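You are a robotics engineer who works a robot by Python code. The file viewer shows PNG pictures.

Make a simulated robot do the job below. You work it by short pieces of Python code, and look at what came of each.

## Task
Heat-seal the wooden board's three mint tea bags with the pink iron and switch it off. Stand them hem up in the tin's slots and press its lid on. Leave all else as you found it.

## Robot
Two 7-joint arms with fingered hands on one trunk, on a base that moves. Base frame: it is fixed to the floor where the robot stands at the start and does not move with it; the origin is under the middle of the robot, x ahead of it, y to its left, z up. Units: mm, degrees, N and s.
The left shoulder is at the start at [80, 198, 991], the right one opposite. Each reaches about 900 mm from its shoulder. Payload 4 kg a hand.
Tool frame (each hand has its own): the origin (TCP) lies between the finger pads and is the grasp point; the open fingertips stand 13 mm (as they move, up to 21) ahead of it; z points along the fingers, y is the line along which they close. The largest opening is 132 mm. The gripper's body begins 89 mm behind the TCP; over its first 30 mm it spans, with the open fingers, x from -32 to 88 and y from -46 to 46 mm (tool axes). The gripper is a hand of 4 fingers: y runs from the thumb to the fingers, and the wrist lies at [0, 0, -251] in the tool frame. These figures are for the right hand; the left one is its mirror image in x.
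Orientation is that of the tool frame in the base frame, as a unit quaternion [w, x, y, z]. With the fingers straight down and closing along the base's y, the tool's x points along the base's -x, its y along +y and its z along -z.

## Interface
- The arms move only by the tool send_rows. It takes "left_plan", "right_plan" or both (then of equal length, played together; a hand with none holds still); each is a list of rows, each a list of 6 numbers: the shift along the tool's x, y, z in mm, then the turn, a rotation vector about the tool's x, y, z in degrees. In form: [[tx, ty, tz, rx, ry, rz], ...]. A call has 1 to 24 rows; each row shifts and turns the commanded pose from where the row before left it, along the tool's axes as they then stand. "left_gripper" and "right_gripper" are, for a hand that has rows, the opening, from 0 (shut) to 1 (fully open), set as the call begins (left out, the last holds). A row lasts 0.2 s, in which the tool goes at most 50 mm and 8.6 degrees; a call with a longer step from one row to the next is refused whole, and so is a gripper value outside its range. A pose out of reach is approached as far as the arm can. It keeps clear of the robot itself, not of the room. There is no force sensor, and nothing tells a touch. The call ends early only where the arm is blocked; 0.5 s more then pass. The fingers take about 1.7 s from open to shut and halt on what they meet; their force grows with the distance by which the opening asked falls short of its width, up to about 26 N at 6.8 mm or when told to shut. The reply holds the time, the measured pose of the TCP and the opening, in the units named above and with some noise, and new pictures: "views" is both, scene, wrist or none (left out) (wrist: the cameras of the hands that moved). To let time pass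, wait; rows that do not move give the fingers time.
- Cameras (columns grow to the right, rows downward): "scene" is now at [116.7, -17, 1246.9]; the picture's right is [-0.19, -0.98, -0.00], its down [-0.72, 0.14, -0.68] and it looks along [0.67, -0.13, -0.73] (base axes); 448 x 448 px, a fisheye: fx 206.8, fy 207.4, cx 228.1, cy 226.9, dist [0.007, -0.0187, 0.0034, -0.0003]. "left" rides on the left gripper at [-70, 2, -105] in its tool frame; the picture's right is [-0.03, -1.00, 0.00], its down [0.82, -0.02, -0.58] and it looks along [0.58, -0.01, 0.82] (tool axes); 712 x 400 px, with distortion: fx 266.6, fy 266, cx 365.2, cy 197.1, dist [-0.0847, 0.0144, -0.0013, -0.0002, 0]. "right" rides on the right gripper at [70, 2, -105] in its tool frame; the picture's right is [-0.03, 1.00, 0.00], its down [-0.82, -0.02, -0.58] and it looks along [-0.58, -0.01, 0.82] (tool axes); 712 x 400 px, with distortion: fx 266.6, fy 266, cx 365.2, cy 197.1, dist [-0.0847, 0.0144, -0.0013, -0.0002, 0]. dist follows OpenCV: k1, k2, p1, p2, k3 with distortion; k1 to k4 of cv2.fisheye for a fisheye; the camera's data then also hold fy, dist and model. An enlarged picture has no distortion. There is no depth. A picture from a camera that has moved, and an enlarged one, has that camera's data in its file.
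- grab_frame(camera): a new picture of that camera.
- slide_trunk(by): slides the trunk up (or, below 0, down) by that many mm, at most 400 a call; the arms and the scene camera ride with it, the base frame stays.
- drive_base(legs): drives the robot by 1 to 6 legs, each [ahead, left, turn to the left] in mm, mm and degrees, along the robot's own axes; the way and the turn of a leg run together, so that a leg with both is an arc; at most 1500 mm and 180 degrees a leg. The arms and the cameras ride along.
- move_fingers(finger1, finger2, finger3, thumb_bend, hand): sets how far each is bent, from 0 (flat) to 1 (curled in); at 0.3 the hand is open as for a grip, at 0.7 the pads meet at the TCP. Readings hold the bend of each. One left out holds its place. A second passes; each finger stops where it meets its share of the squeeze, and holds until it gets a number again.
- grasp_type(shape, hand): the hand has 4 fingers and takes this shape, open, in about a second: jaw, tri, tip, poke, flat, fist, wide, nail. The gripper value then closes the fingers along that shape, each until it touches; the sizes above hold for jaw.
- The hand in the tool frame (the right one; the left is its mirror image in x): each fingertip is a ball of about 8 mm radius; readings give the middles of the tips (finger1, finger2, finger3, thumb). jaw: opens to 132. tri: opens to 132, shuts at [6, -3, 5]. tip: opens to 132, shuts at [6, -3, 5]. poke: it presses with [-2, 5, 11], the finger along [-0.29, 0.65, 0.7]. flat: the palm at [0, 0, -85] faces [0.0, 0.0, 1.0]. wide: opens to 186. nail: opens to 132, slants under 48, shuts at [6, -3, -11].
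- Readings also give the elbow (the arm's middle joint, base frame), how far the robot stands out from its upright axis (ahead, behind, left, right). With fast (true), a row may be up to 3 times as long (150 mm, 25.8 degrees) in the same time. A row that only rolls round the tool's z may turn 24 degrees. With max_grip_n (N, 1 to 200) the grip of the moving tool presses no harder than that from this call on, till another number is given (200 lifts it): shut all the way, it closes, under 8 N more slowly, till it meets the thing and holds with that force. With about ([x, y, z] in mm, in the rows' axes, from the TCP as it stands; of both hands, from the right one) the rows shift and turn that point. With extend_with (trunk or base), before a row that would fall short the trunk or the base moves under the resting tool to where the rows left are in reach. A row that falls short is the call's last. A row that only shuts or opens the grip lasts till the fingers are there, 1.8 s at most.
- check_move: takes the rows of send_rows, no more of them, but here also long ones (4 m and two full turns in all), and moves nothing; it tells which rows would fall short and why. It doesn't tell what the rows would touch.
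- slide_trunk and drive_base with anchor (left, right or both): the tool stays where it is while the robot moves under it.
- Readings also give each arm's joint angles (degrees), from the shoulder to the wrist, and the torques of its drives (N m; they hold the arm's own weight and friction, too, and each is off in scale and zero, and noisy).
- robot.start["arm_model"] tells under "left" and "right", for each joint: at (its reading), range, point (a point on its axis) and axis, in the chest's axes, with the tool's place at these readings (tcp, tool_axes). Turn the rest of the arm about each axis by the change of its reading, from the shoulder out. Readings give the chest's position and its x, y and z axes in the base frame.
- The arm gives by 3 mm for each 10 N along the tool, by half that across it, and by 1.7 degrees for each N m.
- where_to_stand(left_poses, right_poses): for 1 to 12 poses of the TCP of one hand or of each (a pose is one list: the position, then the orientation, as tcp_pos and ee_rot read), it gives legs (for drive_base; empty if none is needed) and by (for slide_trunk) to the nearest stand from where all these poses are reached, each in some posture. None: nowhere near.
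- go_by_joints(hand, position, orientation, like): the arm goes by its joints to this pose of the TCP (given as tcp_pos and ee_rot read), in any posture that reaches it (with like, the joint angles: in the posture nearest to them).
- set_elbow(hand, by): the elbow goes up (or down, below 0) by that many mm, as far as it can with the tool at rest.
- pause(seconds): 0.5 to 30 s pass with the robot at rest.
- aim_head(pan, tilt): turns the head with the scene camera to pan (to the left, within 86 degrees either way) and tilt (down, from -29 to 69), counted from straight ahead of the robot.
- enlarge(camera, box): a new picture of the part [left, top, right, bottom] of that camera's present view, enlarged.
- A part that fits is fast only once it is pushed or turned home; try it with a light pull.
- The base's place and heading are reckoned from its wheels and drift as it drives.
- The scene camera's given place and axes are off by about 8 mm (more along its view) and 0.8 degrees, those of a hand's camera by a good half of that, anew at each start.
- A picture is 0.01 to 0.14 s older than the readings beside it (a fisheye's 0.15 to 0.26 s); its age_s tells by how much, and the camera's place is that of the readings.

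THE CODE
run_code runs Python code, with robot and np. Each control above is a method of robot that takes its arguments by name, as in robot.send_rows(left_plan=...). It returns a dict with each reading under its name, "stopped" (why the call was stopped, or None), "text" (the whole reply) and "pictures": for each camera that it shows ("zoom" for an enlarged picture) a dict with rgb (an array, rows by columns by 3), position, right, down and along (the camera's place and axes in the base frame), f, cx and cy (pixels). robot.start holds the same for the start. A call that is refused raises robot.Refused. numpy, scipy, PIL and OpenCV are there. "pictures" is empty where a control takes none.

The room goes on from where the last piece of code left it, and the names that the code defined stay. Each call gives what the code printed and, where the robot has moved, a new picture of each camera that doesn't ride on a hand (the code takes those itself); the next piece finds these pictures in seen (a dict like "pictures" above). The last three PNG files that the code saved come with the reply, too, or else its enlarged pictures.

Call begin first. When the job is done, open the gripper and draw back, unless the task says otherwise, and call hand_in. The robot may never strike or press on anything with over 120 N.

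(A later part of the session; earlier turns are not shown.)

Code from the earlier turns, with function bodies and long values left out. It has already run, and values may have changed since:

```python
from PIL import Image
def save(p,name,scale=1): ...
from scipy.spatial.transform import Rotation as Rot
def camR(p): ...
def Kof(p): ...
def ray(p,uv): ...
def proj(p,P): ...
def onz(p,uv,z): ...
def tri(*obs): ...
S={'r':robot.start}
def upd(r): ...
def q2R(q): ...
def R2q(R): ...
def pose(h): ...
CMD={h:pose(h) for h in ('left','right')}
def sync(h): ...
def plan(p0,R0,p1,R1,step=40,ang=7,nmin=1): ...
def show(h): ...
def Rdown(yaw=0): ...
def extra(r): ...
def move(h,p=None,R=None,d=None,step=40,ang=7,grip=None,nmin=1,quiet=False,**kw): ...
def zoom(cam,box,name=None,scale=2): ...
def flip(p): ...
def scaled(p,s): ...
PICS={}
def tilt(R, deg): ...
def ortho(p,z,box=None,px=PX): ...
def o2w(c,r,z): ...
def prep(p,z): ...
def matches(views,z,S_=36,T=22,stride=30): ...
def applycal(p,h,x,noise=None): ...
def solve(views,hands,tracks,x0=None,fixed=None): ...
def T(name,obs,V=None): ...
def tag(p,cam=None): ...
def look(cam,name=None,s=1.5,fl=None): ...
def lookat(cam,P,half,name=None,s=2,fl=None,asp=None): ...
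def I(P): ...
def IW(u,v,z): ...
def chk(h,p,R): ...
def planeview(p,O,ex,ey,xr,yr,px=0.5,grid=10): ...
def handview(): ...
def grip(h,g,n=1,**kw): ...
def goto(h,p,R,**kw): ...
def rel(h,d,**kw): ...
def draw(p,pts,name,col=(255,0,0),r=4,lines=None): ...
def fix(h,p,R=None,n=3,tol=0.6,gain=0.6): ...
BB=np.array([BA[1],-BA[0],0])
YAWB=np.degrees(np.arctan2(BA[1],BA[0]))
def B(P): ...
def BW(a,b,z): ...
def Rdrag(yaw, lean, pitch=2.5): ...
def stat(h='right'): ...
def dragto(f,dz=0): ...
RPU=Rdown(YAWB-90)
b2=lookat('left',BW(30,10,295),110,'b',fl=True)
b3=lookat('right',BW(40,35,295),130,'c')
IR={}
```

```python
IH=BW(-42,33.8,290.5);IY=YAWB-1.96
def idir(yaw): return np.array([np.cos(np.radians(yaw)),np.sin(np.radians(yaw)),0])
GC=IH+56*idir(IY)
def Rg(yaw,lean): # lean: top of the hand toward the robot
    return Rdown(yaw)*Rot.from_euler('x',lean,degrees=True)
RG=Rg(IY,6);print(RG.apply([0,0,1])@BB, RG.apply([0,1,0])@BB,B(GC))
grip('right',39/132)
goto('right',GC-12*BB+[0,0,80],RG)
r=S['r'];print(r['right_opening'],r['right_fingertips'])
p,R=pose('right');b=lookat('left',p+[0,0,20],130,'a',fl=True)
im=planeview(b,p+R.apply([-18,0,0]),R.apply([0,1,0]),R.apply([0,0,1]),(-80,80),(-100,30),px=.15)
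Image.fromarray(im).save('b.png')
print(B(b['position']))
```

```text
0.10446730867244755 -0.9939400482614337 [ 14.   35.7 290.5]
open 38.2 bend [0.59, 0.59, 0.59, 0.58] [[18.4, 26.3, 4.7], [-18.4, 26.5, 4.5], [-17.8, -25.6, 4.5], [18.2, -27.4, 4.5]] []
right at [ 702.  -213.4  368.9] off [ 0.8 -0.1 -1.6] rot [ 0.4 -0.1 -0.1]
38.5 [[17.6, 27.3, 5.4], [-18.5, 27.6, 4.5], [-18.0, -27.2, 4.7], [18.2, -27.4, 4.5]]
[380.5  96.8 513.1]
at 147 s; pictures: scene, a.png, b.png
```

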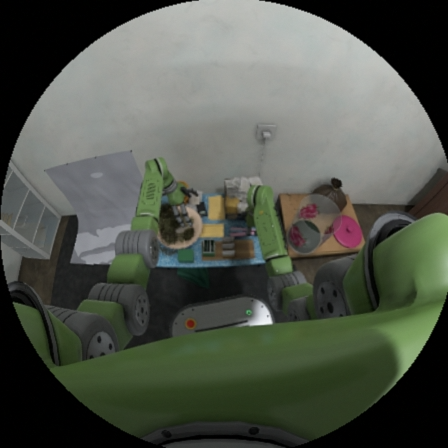

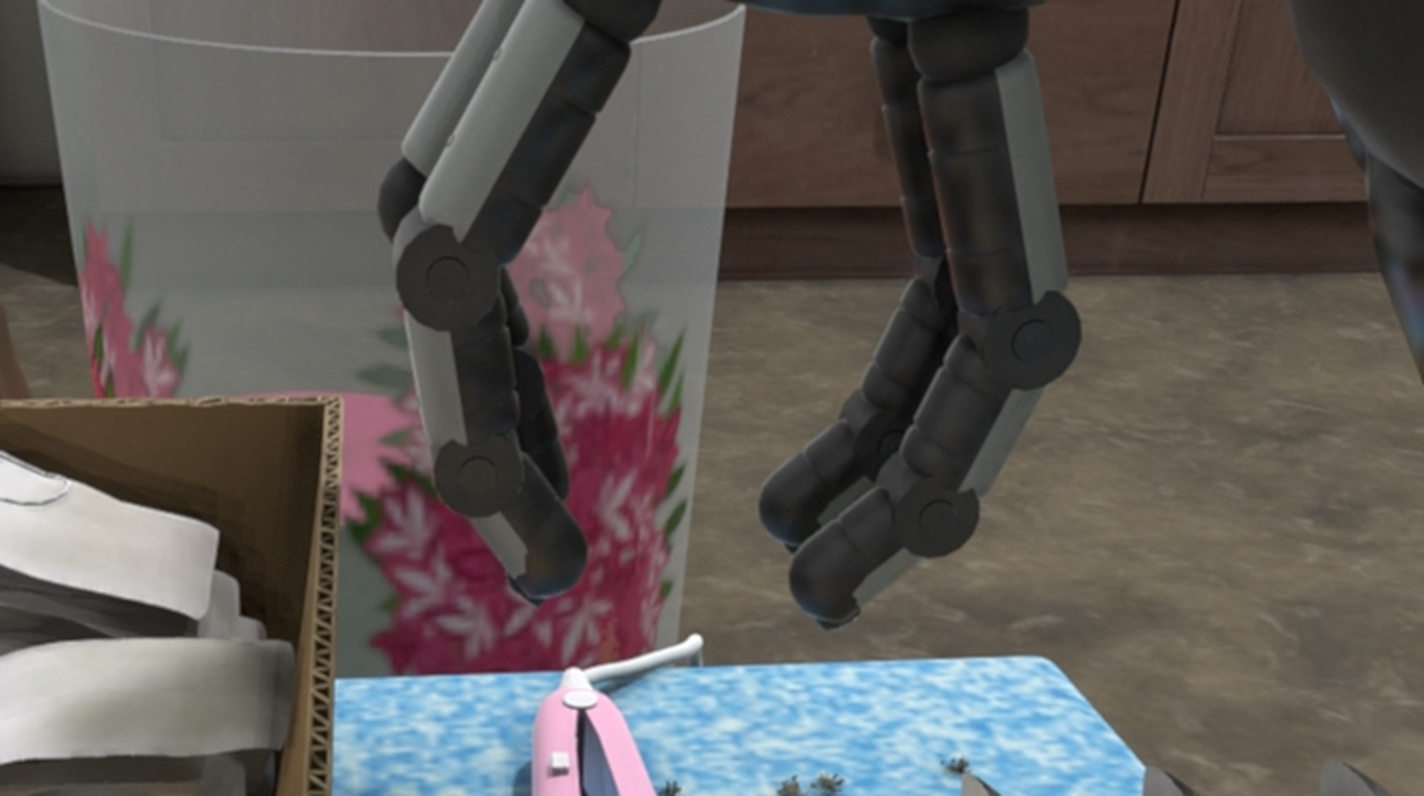

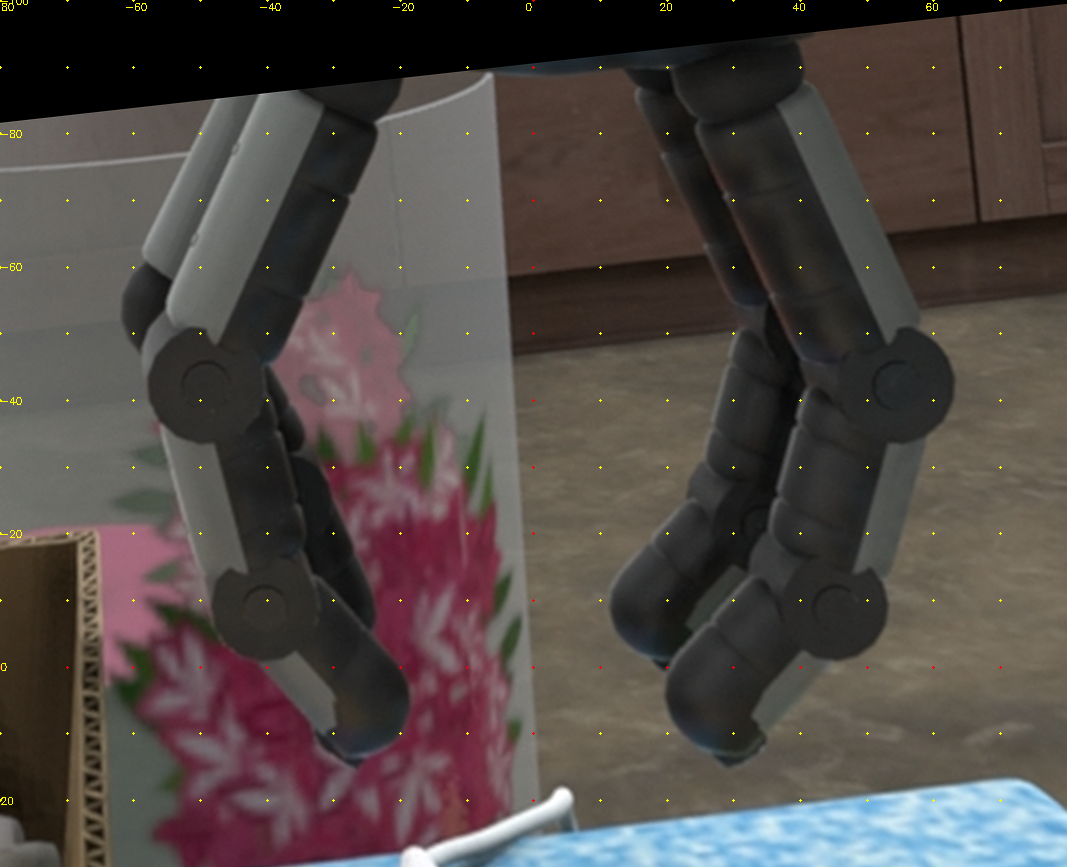

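```python
ga,gb=B(GC)[:2]
goto('right',BW(ga,gb-6,328),RG,step=10)
a=lookat('left',BW(ga,50,325),100,'a',fl=True)
goto('right',BW(ga,gb-4,311),RG,step=5);stat()
b=lookat('left',BW(ga,50,315),100,'b',fl=True)
c=lookat('right',BW(ga+20,35,300),75,'c')
```

```text
right at [ 707.3 -214.9  328.1] off [ 0.2 -0.6  0.1] rot [-0.   0.1 -0.2]
right at [ 709.  -214.4  311.3] off [-0.   0.2  0.3] rot [-0.1  0.1 -0.1]
pos [ 709.  -214.4  311.3] err [ 1.1  1.  -2.8] tips [[17.6, 27.3, 5.4], [-18.5, 27.6, 4.5], [-18.0, -27.2, 4.7], [18.2, -27.4, 4.5]] tq [0.16, 10.05, 9.83, 6.2, -0.1, -0.02, 0.02] open 38.5
at 152 s; pictures: scene, a.png, b.png, c.png
```

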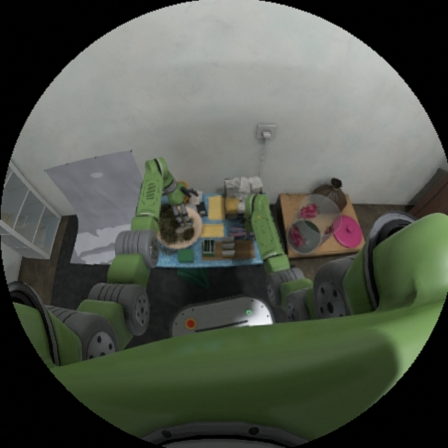

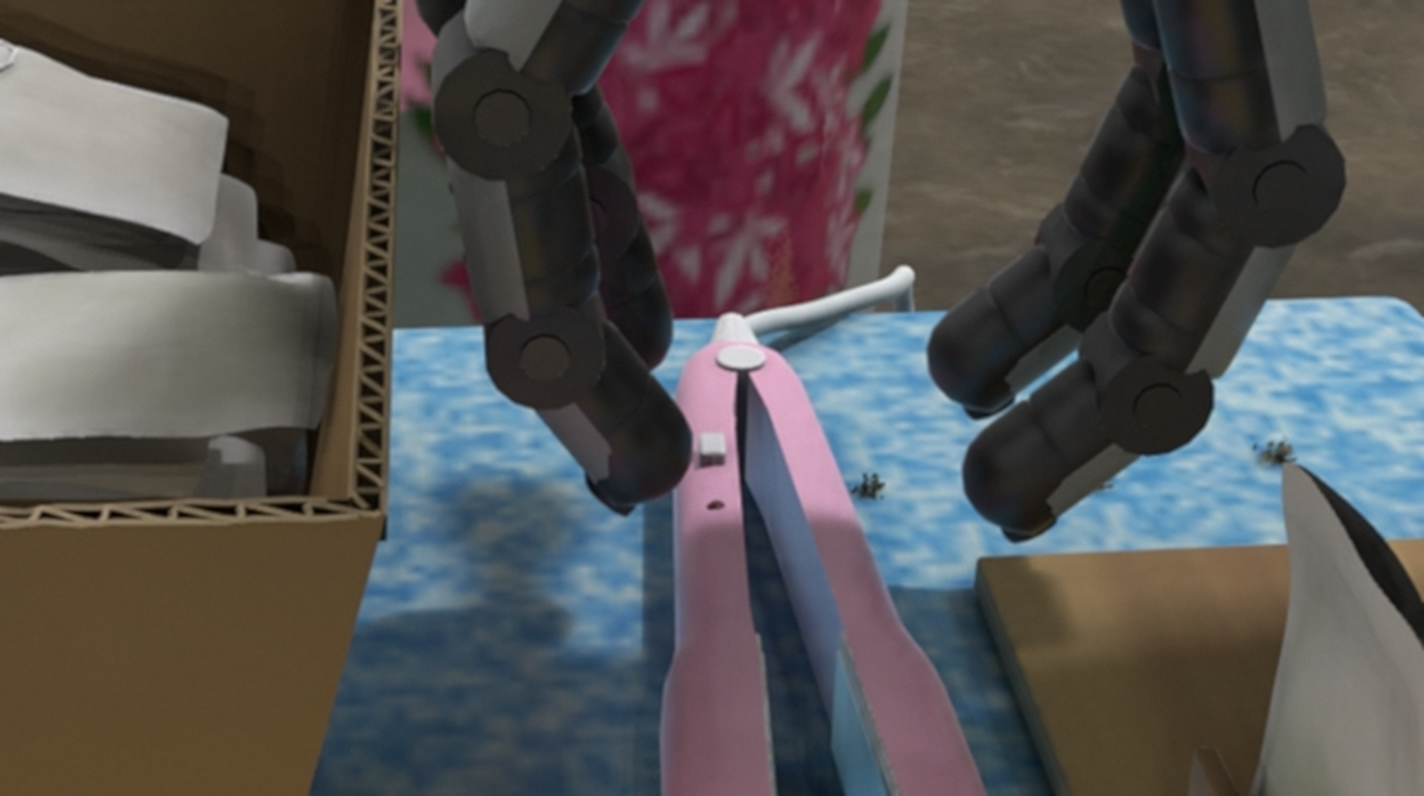

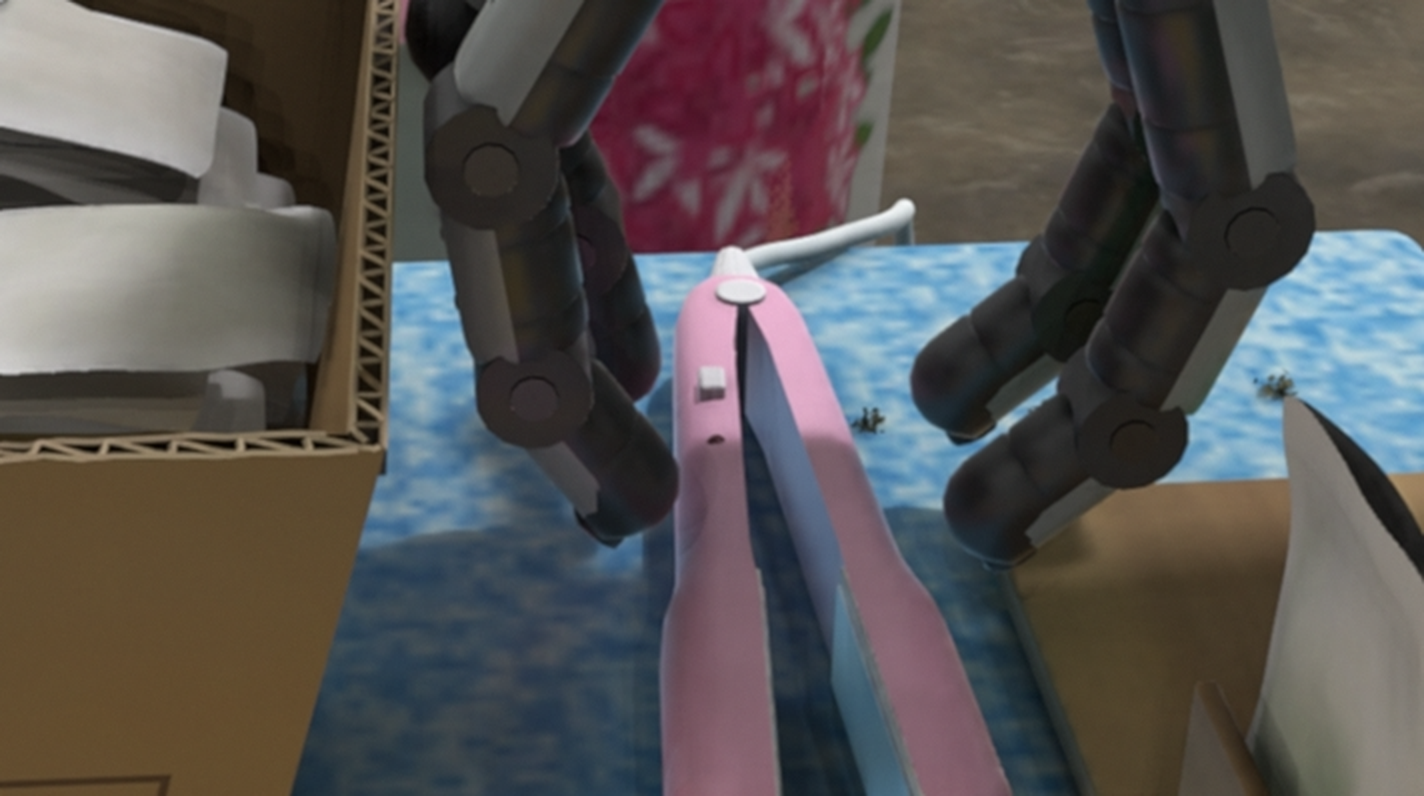

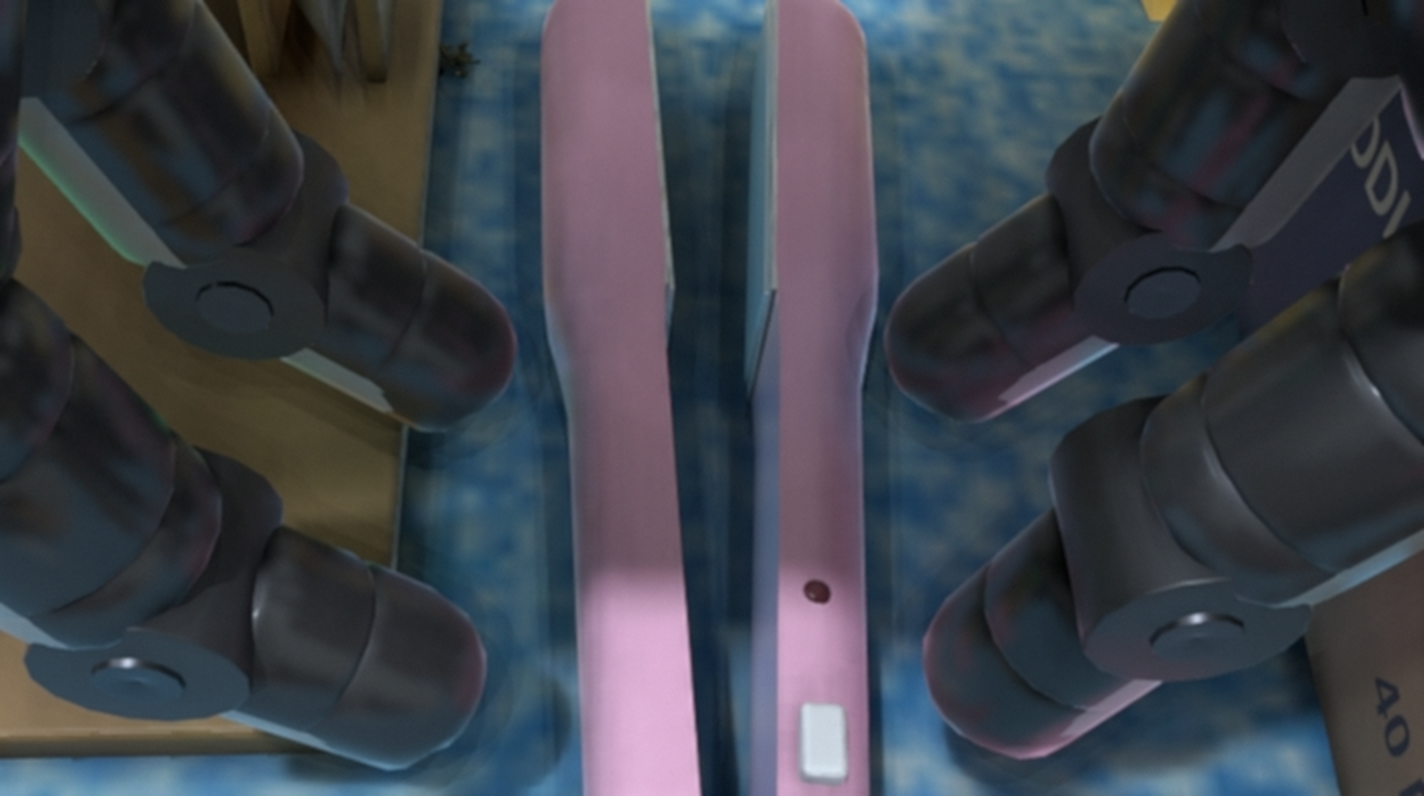

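```python
move('right',d=3.3*BB+[0,0,-9],step=3,quiet=True);stat()
move('right',d=[0,0,-2.5],step=3,quiet=True);stat();print(B(pose('right')[0]))
a=lookat('left',BW(ga,50,315),100,'a',fl=True)
grip('right',0.0,max_grip_n=3);upd(robot.pause(seconds=0.5));stat()
b=lookat('left',BW(ga,50,315),100,'b',fl=True)
c=lookat('right',BW(ga+30,35,300),75,'c')
```

```text
pos [ 712.  -215.1  303.1] err [ 0.9  0.8 -2. ] tips [[17.6, 27.3, 5.4], [-18.5, 27.6, 4.5], [-18.0, -27.2, 4.7], [18.2, -27.4, 4.5]] tq [0.33, 9.92, 10.22, 6.64, 0.04, -0.3, 0.0] open 38.7
pos [ 711.7 -215.4  300. ] err [ 0.6  0.5 -2.6] tips [[17.6, 27.3, 5.4], [-18.5, 27.6, 4.5], [-18.0, -27.2, 4.7], [18.2, -27.8, 4.8]] tq [0.34, 9.72, 9.97, 6.43, -0.07, -0.09, 0.01] open 39.1
[ 13.6  34.5 300. ]
open 25.2 bend [0.63, 0.62, 0.63, 0.63] [[17.7, 20.0, 3.7], [-18.2, 20.2, 4.4], [-17.7, -20.0, 5.1], [17.7, -19.5, 4.9]] []
pos [ 713.6 -216.   300.7] err [ 2.5 -0.1 -1.9] tips [[17.7, 20.0, 3.7], [-18.2, 20.2, 4.4], [-17.7, -20.0, 5.1], [17.7, -19.5, 4.9]] tq [0.13, 10.18, 10.22, 6.82, -0.02, -0.12, -0.01] open 25.2
at 157 s; pictures: scene, a.png, b.png, c.png
```

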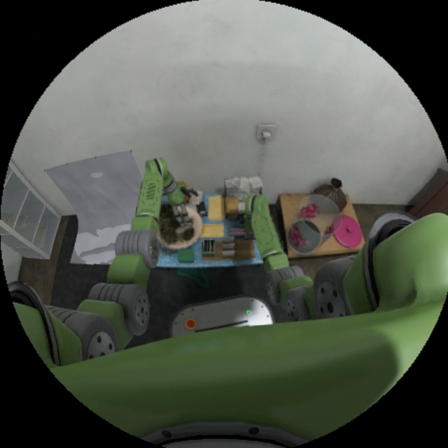

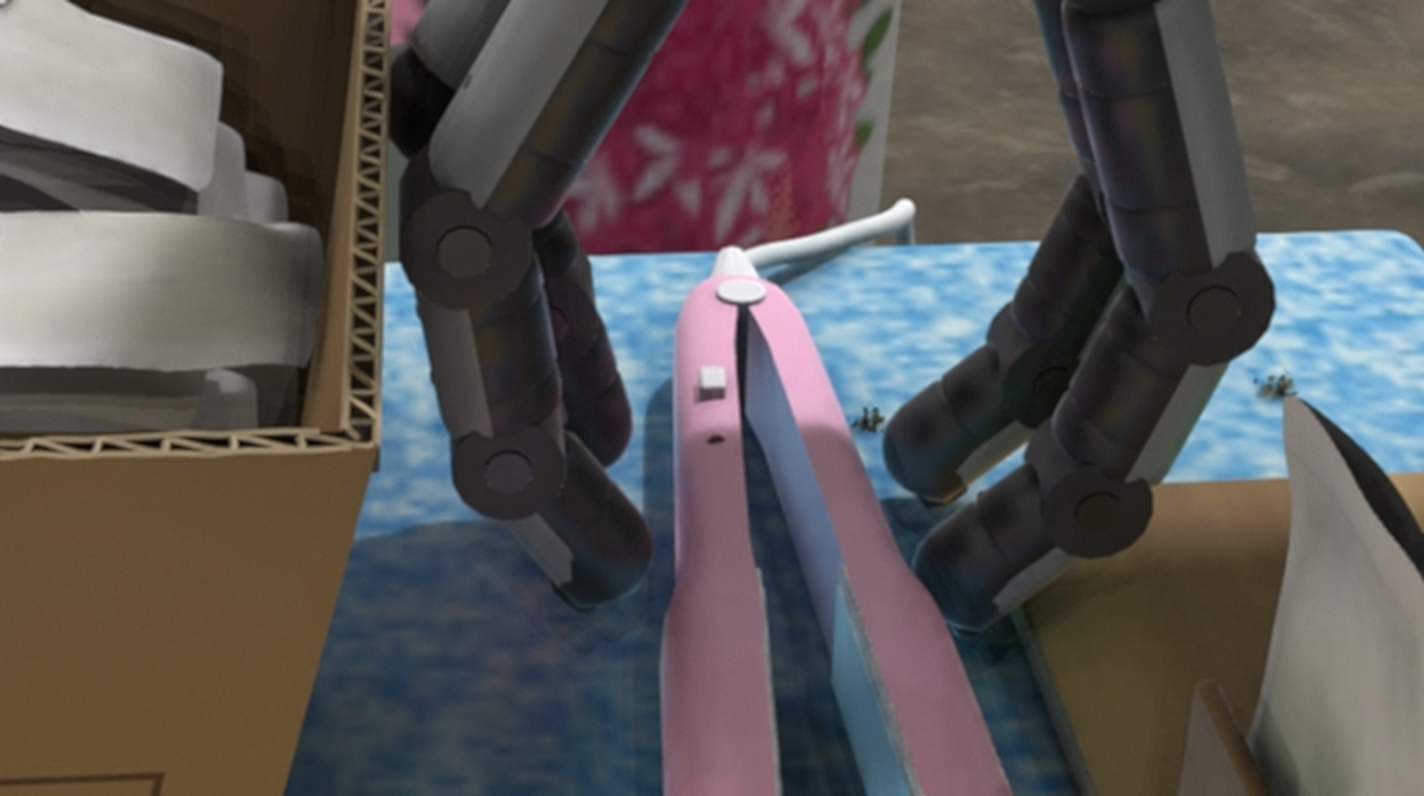

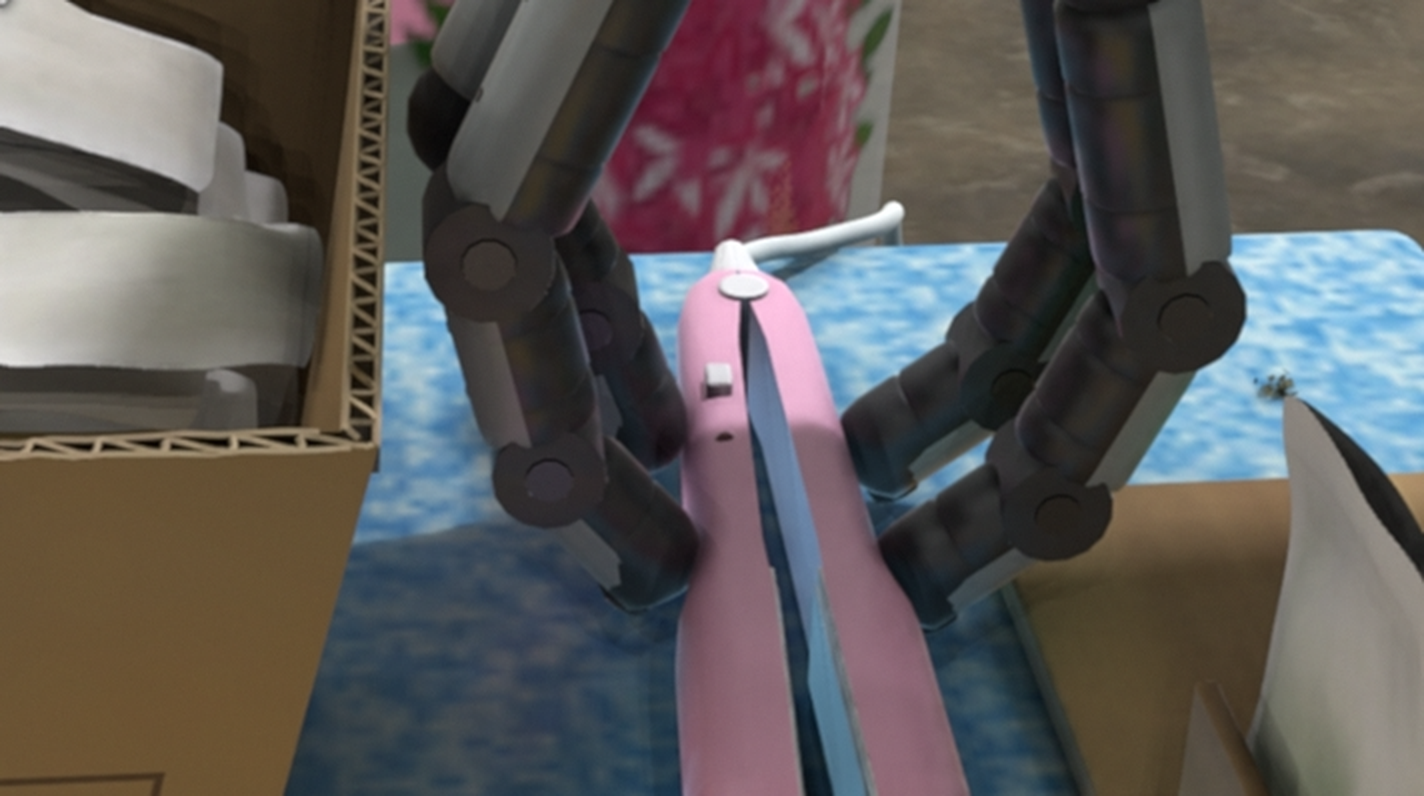

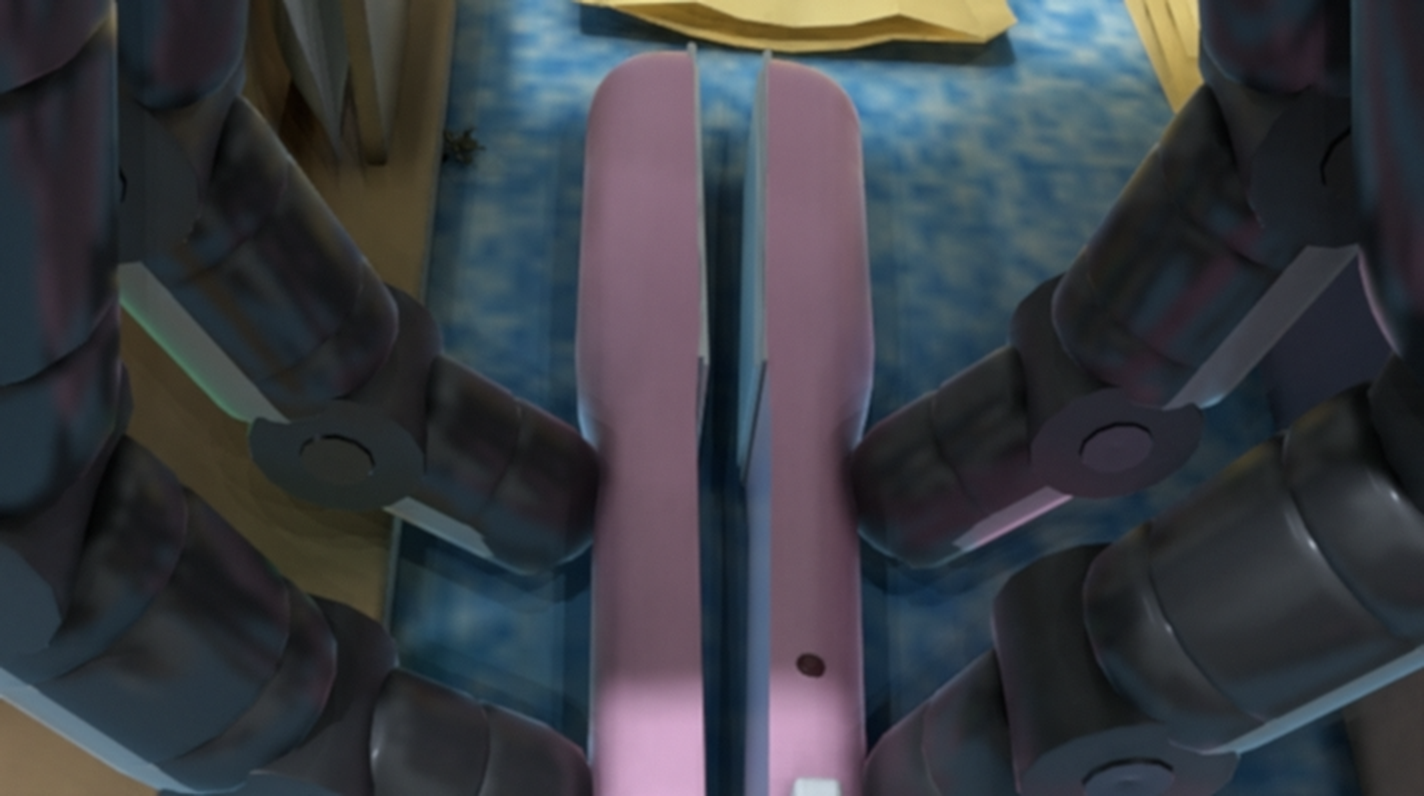

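```python
move('right',d=-4*BB,step=2,quiet=True);stat();print(B(pose('right')[0]))
grip('right',32/132);stat()
RG0=Rg(IY,1)
e=CMD['right'][0]-pose('right')[0]
move('right',BW(ga,32.6,296.2)+[-1,-0.5,2.3],RG0,step=1.5,ang=1.5,quiet=True);stat();print(B(pose('right')[0]))
a=lookat('left',BW(ga,50,315),100,'a',fl=True)
c=lookat('right',BW(ga+30,35,300),75,'b')
```

```text
pos [ 709.2 -214.8  301.7] err [ 2.   0.5 -0.9] tips [[17.7, 20.0, 3.7], [-18.2, 20.2, 4.4], [-17.7, -20.0, 5.1], [17.7, -19.5, 4.9]] tq [0.28, 10.14, 10.19, 6.64, -0.03, -0.12, -0.01] open 25.2
[ 13.8  31.9 301.7]
open 31.3 bend [0.61, 0.6, 0.61, 0.61] [[18.1, 22.7, 4.3], [-18.7, 25.1, 4.7], [-18.3, -22.6, 4.8], [17.8, -22.1, 5.4]] []
pos [ 709.  -214.7  301.8] err [ 1.8  0.6 -0.8] tips [[18.1, 22.7, 4.3], [-18.7, 25.1, 4.7], [-18.3, -22.6, 4.8], [17.8, -22.1, 5.4]] tq [0.34, 9.34, 9.45, 6.31, 0.03, -0.09, 0.02] open 31.3
pos [ 711.3 -214.7  297.2] err [ 2.4  0.5 -1.3] tips [[17.8, 22.3, 4.2], [-18.7, 25.1, 4.7], [-18.3, -22.6, 4.8], [17.8, -22.1, 5.4]] tq [0.37, 11.16, 9.55, 6.28, -0.07, -0.03, 0.01] open 31.0
[ 14.2  34.  297.2]
at 160 s; pictures: scene, a.png, b.png
```

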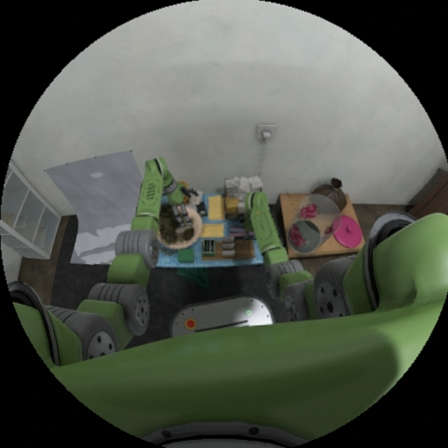

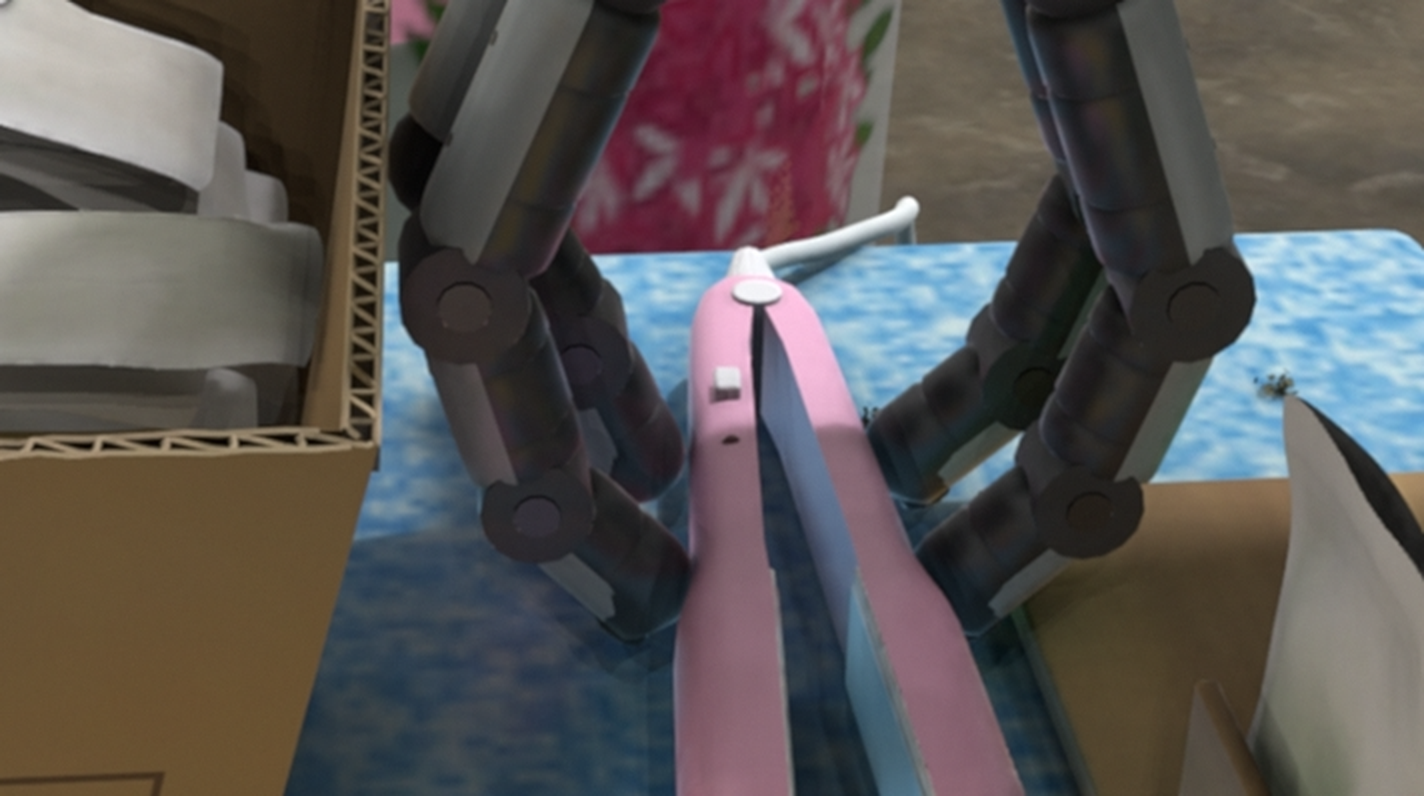

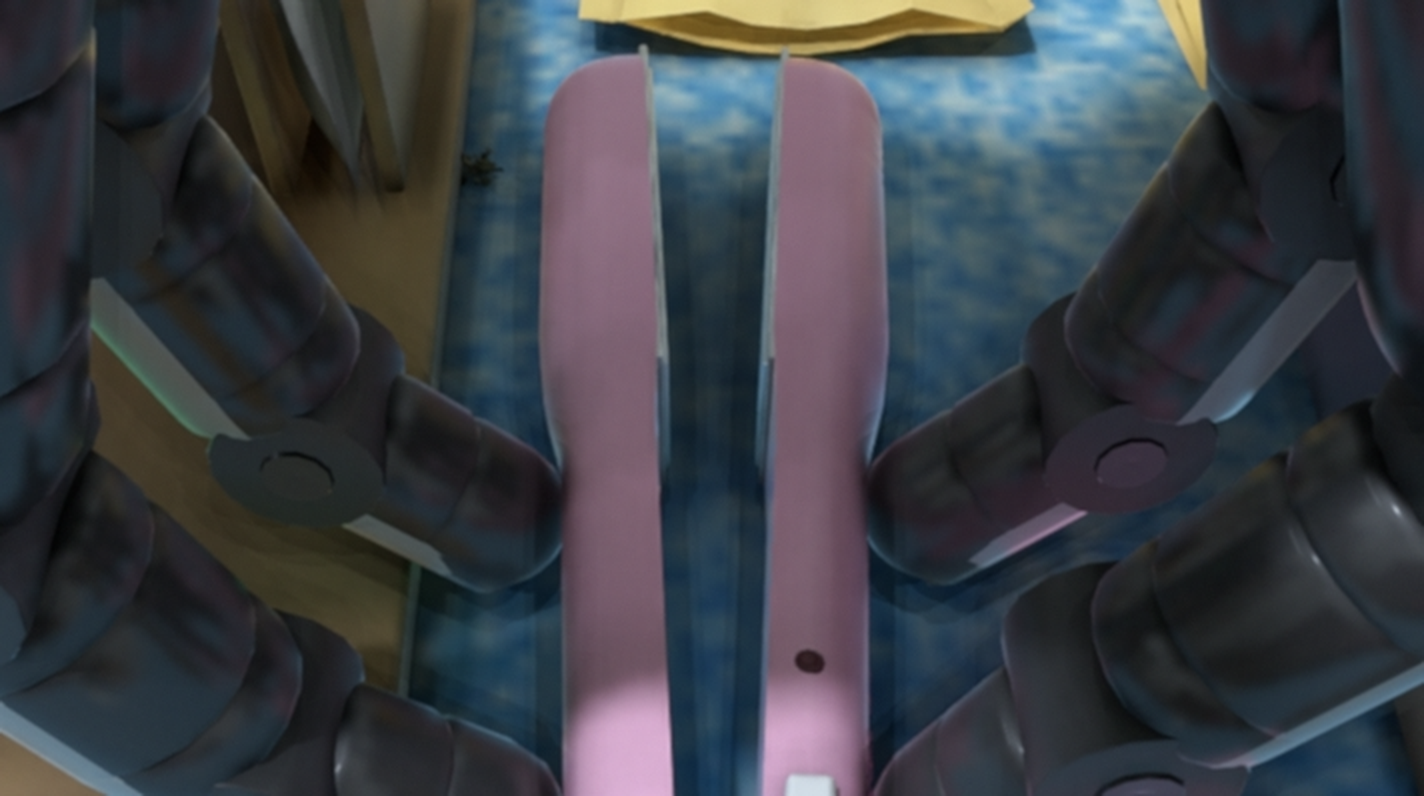

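```python
move('right',d=-0.7*BB+[0,0,-1.4],quiet=True);stat()
grip('right',0.0,max_grip_n=3);upd(robot.pause(seconds=0.5));stat()
def toolview(name=None,half=75):
    p,R=pose('right');return lookat('right',p+R.apply([-35,0,0]),half,name)
t0=toolview('a')
move('right',d=-1.5*BB+[0,0,6],step=2,quiet=True);upd(robot.pause(seconds=1));stat()
t1=toolview('b')
a=lookat('left',BW(ga+30,40,305),90,'c',fl=True)
```

```text
pos [ 710.1 -214.6  296.5] err [ 1.9  0.5 -0.6] tips [[17.8, 22.3, 4.2], [-18.7, 25.1, 4.7], [-18.4, -23.9, 4.3], [17.8, -22.1, 5.4]] tq [0.02, 10.99, 9.62, 5.79, 0.03, 0.0, 0.02] open 31.0
open 27.7 bend [0.62, 0.62, 0.61, 0.62] [[18.6, 20.7, 5.1], [-18.1, 22.2, 5.1], [-18.4, -23.9, 4.3], [17.9, -19.9, 4.9]] []
pos [ 709.9 -214.6  296.6] err [ 1.7  0.5 -0.5] tips [[18.6, 20.7, 5.1], [-18.1, 22.2, 5.1], [-18.2, -22.1, 4.9], [17.9, -19.9, 4.9]] tq [0.41, 10.43, 9.51, 6.27, 0.0, -0.11, 0.02] open 25.8
pos [ 708.5 -214.2  300.2] err [ 1.8  0.7 -2.9] tips [[18.6, 20.7, 5.1], [-18.1, 22.2, 5.1], [-18.2, -22.1, 4.9], [17.9, -19.9, 4.9]] tq [0.0, 11.05, 10.29, 6.57, -0.03, -0.04, -0.02] open 25.6
at 164 s; pictures: scene, a.png, b.png, c.png
```

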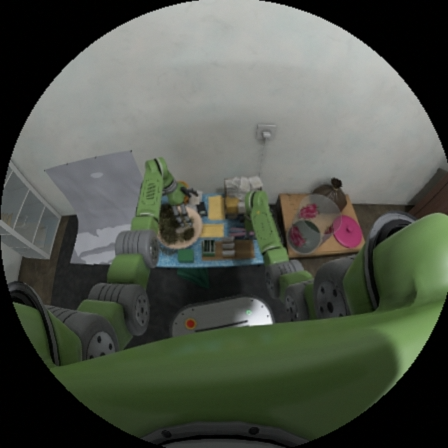

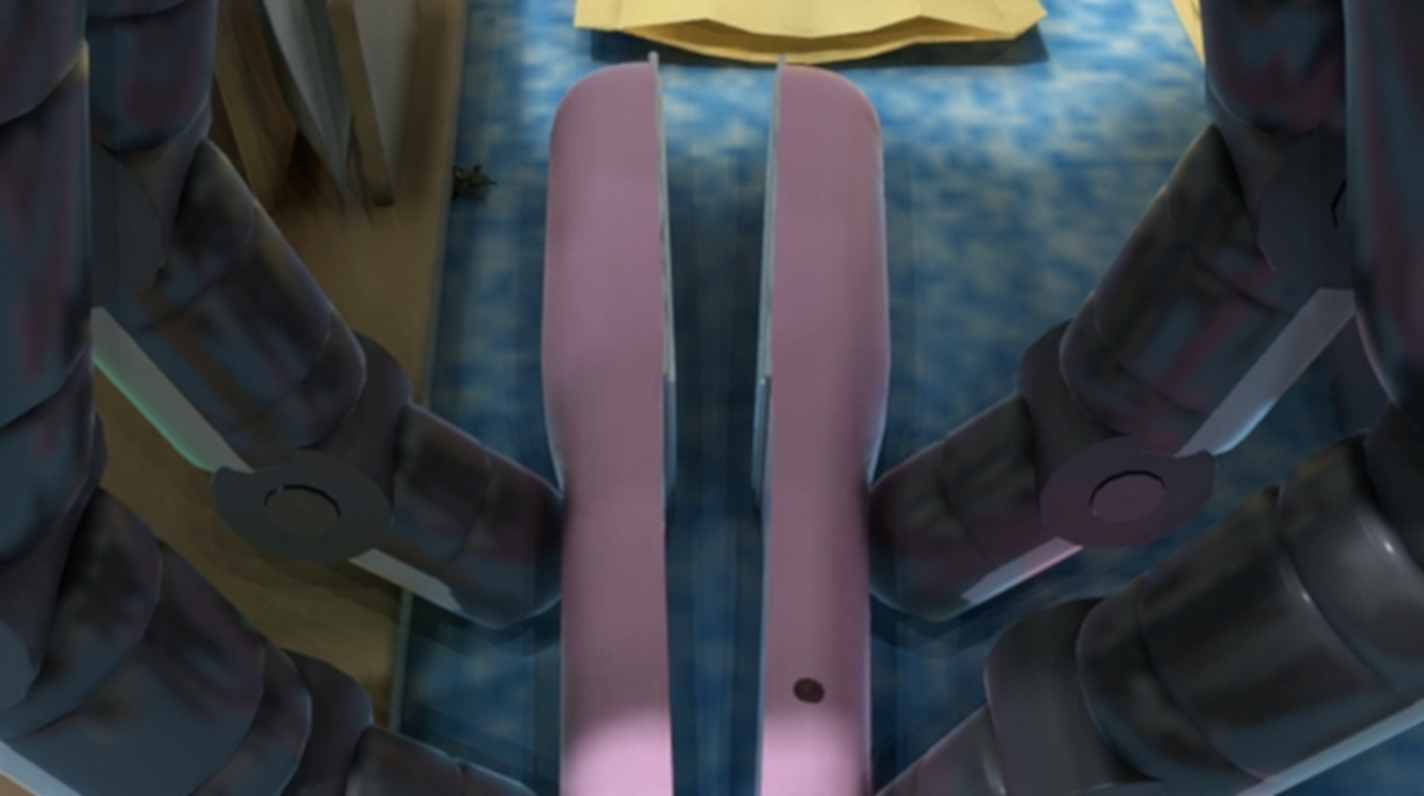

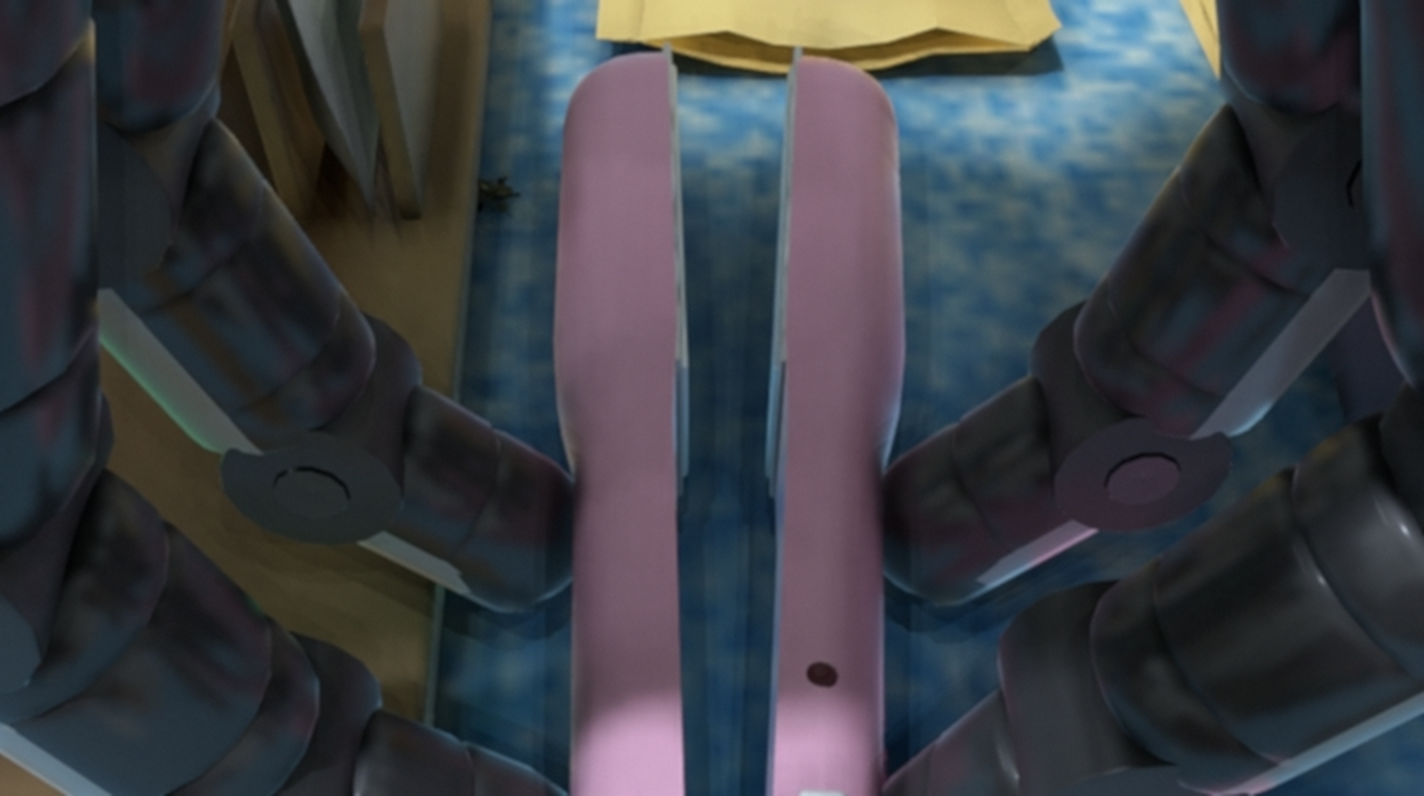

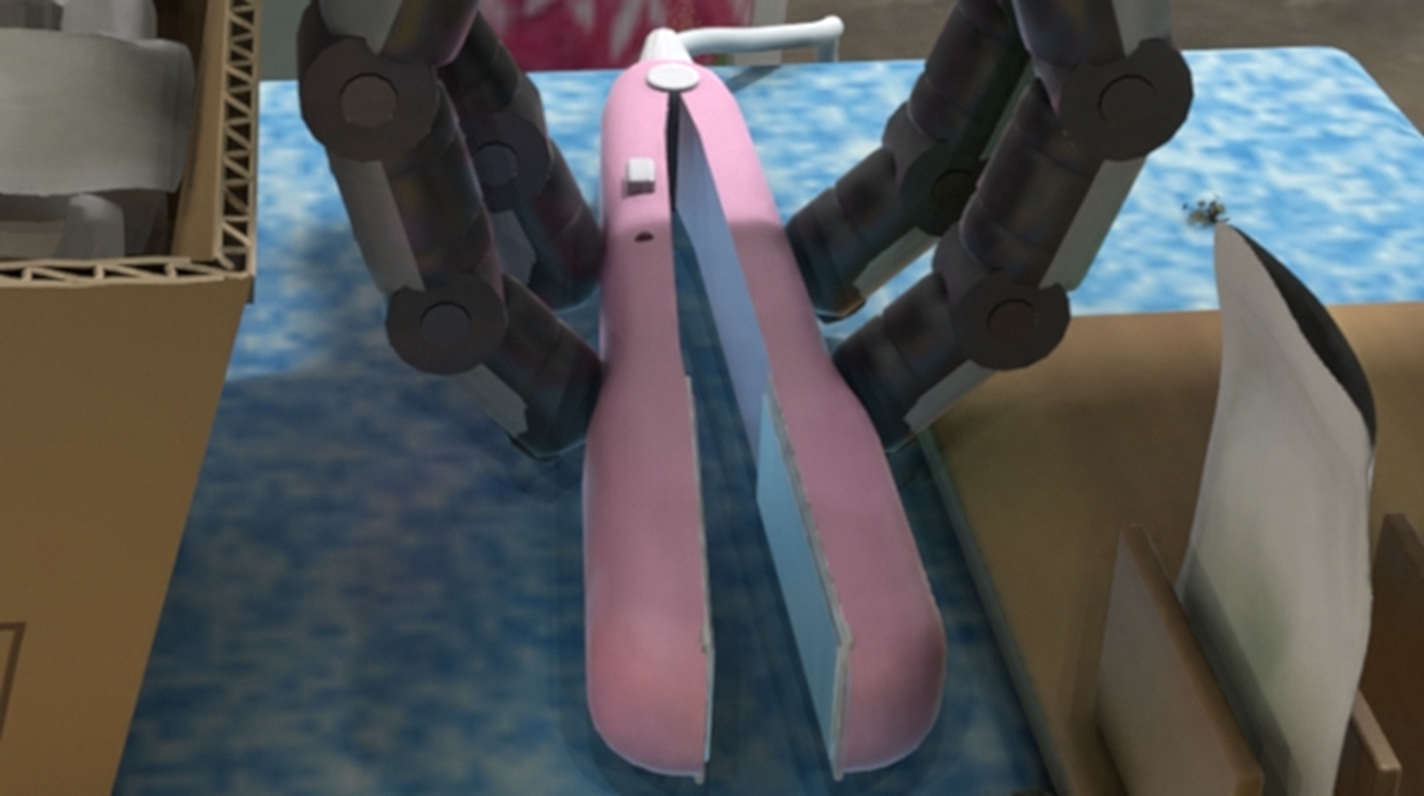

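```python
def fixedview(cam,box,name=None,s=2,fl=True):
    z=robot.enlarge(camera=cam,box=box)['pictures']['zoom']
    if fl: z=flip(z)
    z=tag(scaled(z,s),cam)
    if name: save(z,name+'.png');PICS[name]=z
    return z
BOXI=[180,50,550,300]
def crop(p,w=420): 
    H,W=p['rgb'].shape[:2];return p['rgb'][:,W//2-w//2:W//2+w//2]
seq=[fixedview('right',BOXI)]
r=grip('right',0.0,max_grip_n=12);stat();seq.append(fixedview('right',BOXI))
r=grip('right',0.0,max_grip_n=200);upd(robot.pause(seconds=2));stat();seq.append(fixedview('right',BOXI))
l2=lookat('left',BW(ga+30,40,305),90,'b',fl=True)
r=grip('right',0.0,max_grip_n=3);upd(robot.pause(seconds=1));stat();seq.append(fixedview('right',BOXI))
l3=lookat('left',BW(ga+30,40,305),90,'c',fl=True)
Image.fromarray(np.hstack([crop(p) for p in seq])).save('a.png')
```

```text
open 24.6 bend [0.65, 0.65, 0.65, 0.63] [[18.3, 16.8, 3.2], [-17.7, 17.3, 3.8], [-18.1, -17.7, 3.6], [18.2, -17.4, 3.5]] []
pos [ 708.5 -214.2  300.2] err [ 1.8  0.7 -2.9] tips [[18.3, 16.8, 3.2], [-17.7, 17.3, 3.8], [-18.1, -17.7, 3.6], [18.2, -17.4, 3.5]] tq [0.0, 10.81, 10.28, 6.47, 0.0, -0.03, 0.01] open 24.6
open 23.5 bend [0.65, 0.66, 0.65, 0.64] [[17.9, 17.0, 3.3], [-18.3, 16.1, 3.2], [-18.1, -17.3, 3.0], [17.5, -16.0, 3.4]] []
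pos [ 708.5 -214.2  300.2] err [ 1.8  0.7 -2.9] tips [[17.9, 17.0, 3.3], [-18.3, 16.1, 3.2], [-18.1, -17.3, 3.0], [17.5, -16.0, 3.4]] tq [0.11, 10.97, 10.55, 6.68, -0.04, -0.04, 0.0] open 23.5
open 23.7 bend [0.65, 0.65, 0.65, 0.63] [[17.7, 16.8, 4.4], [-17.7, 17.1, 4.5], [-17.7, -17.9, 4.7], [17.6, -16.7, 4.3]] []
pos [ 708.5 -214.2  300.2] err [ 1.8  0.7 -2.9] tips [[17.6, 21.3, 5.0], [-18.0, 21.0, 5.2], [-18.4, -22.3, 5.5], [18.5, -18.3, 5.1]] tq [0.34, 11.11, 10.28, 6.37, 0.01, -0.01, -0.02] open 26.2
at 169 s; pictures: scene, b.png, c.png, a.png
```

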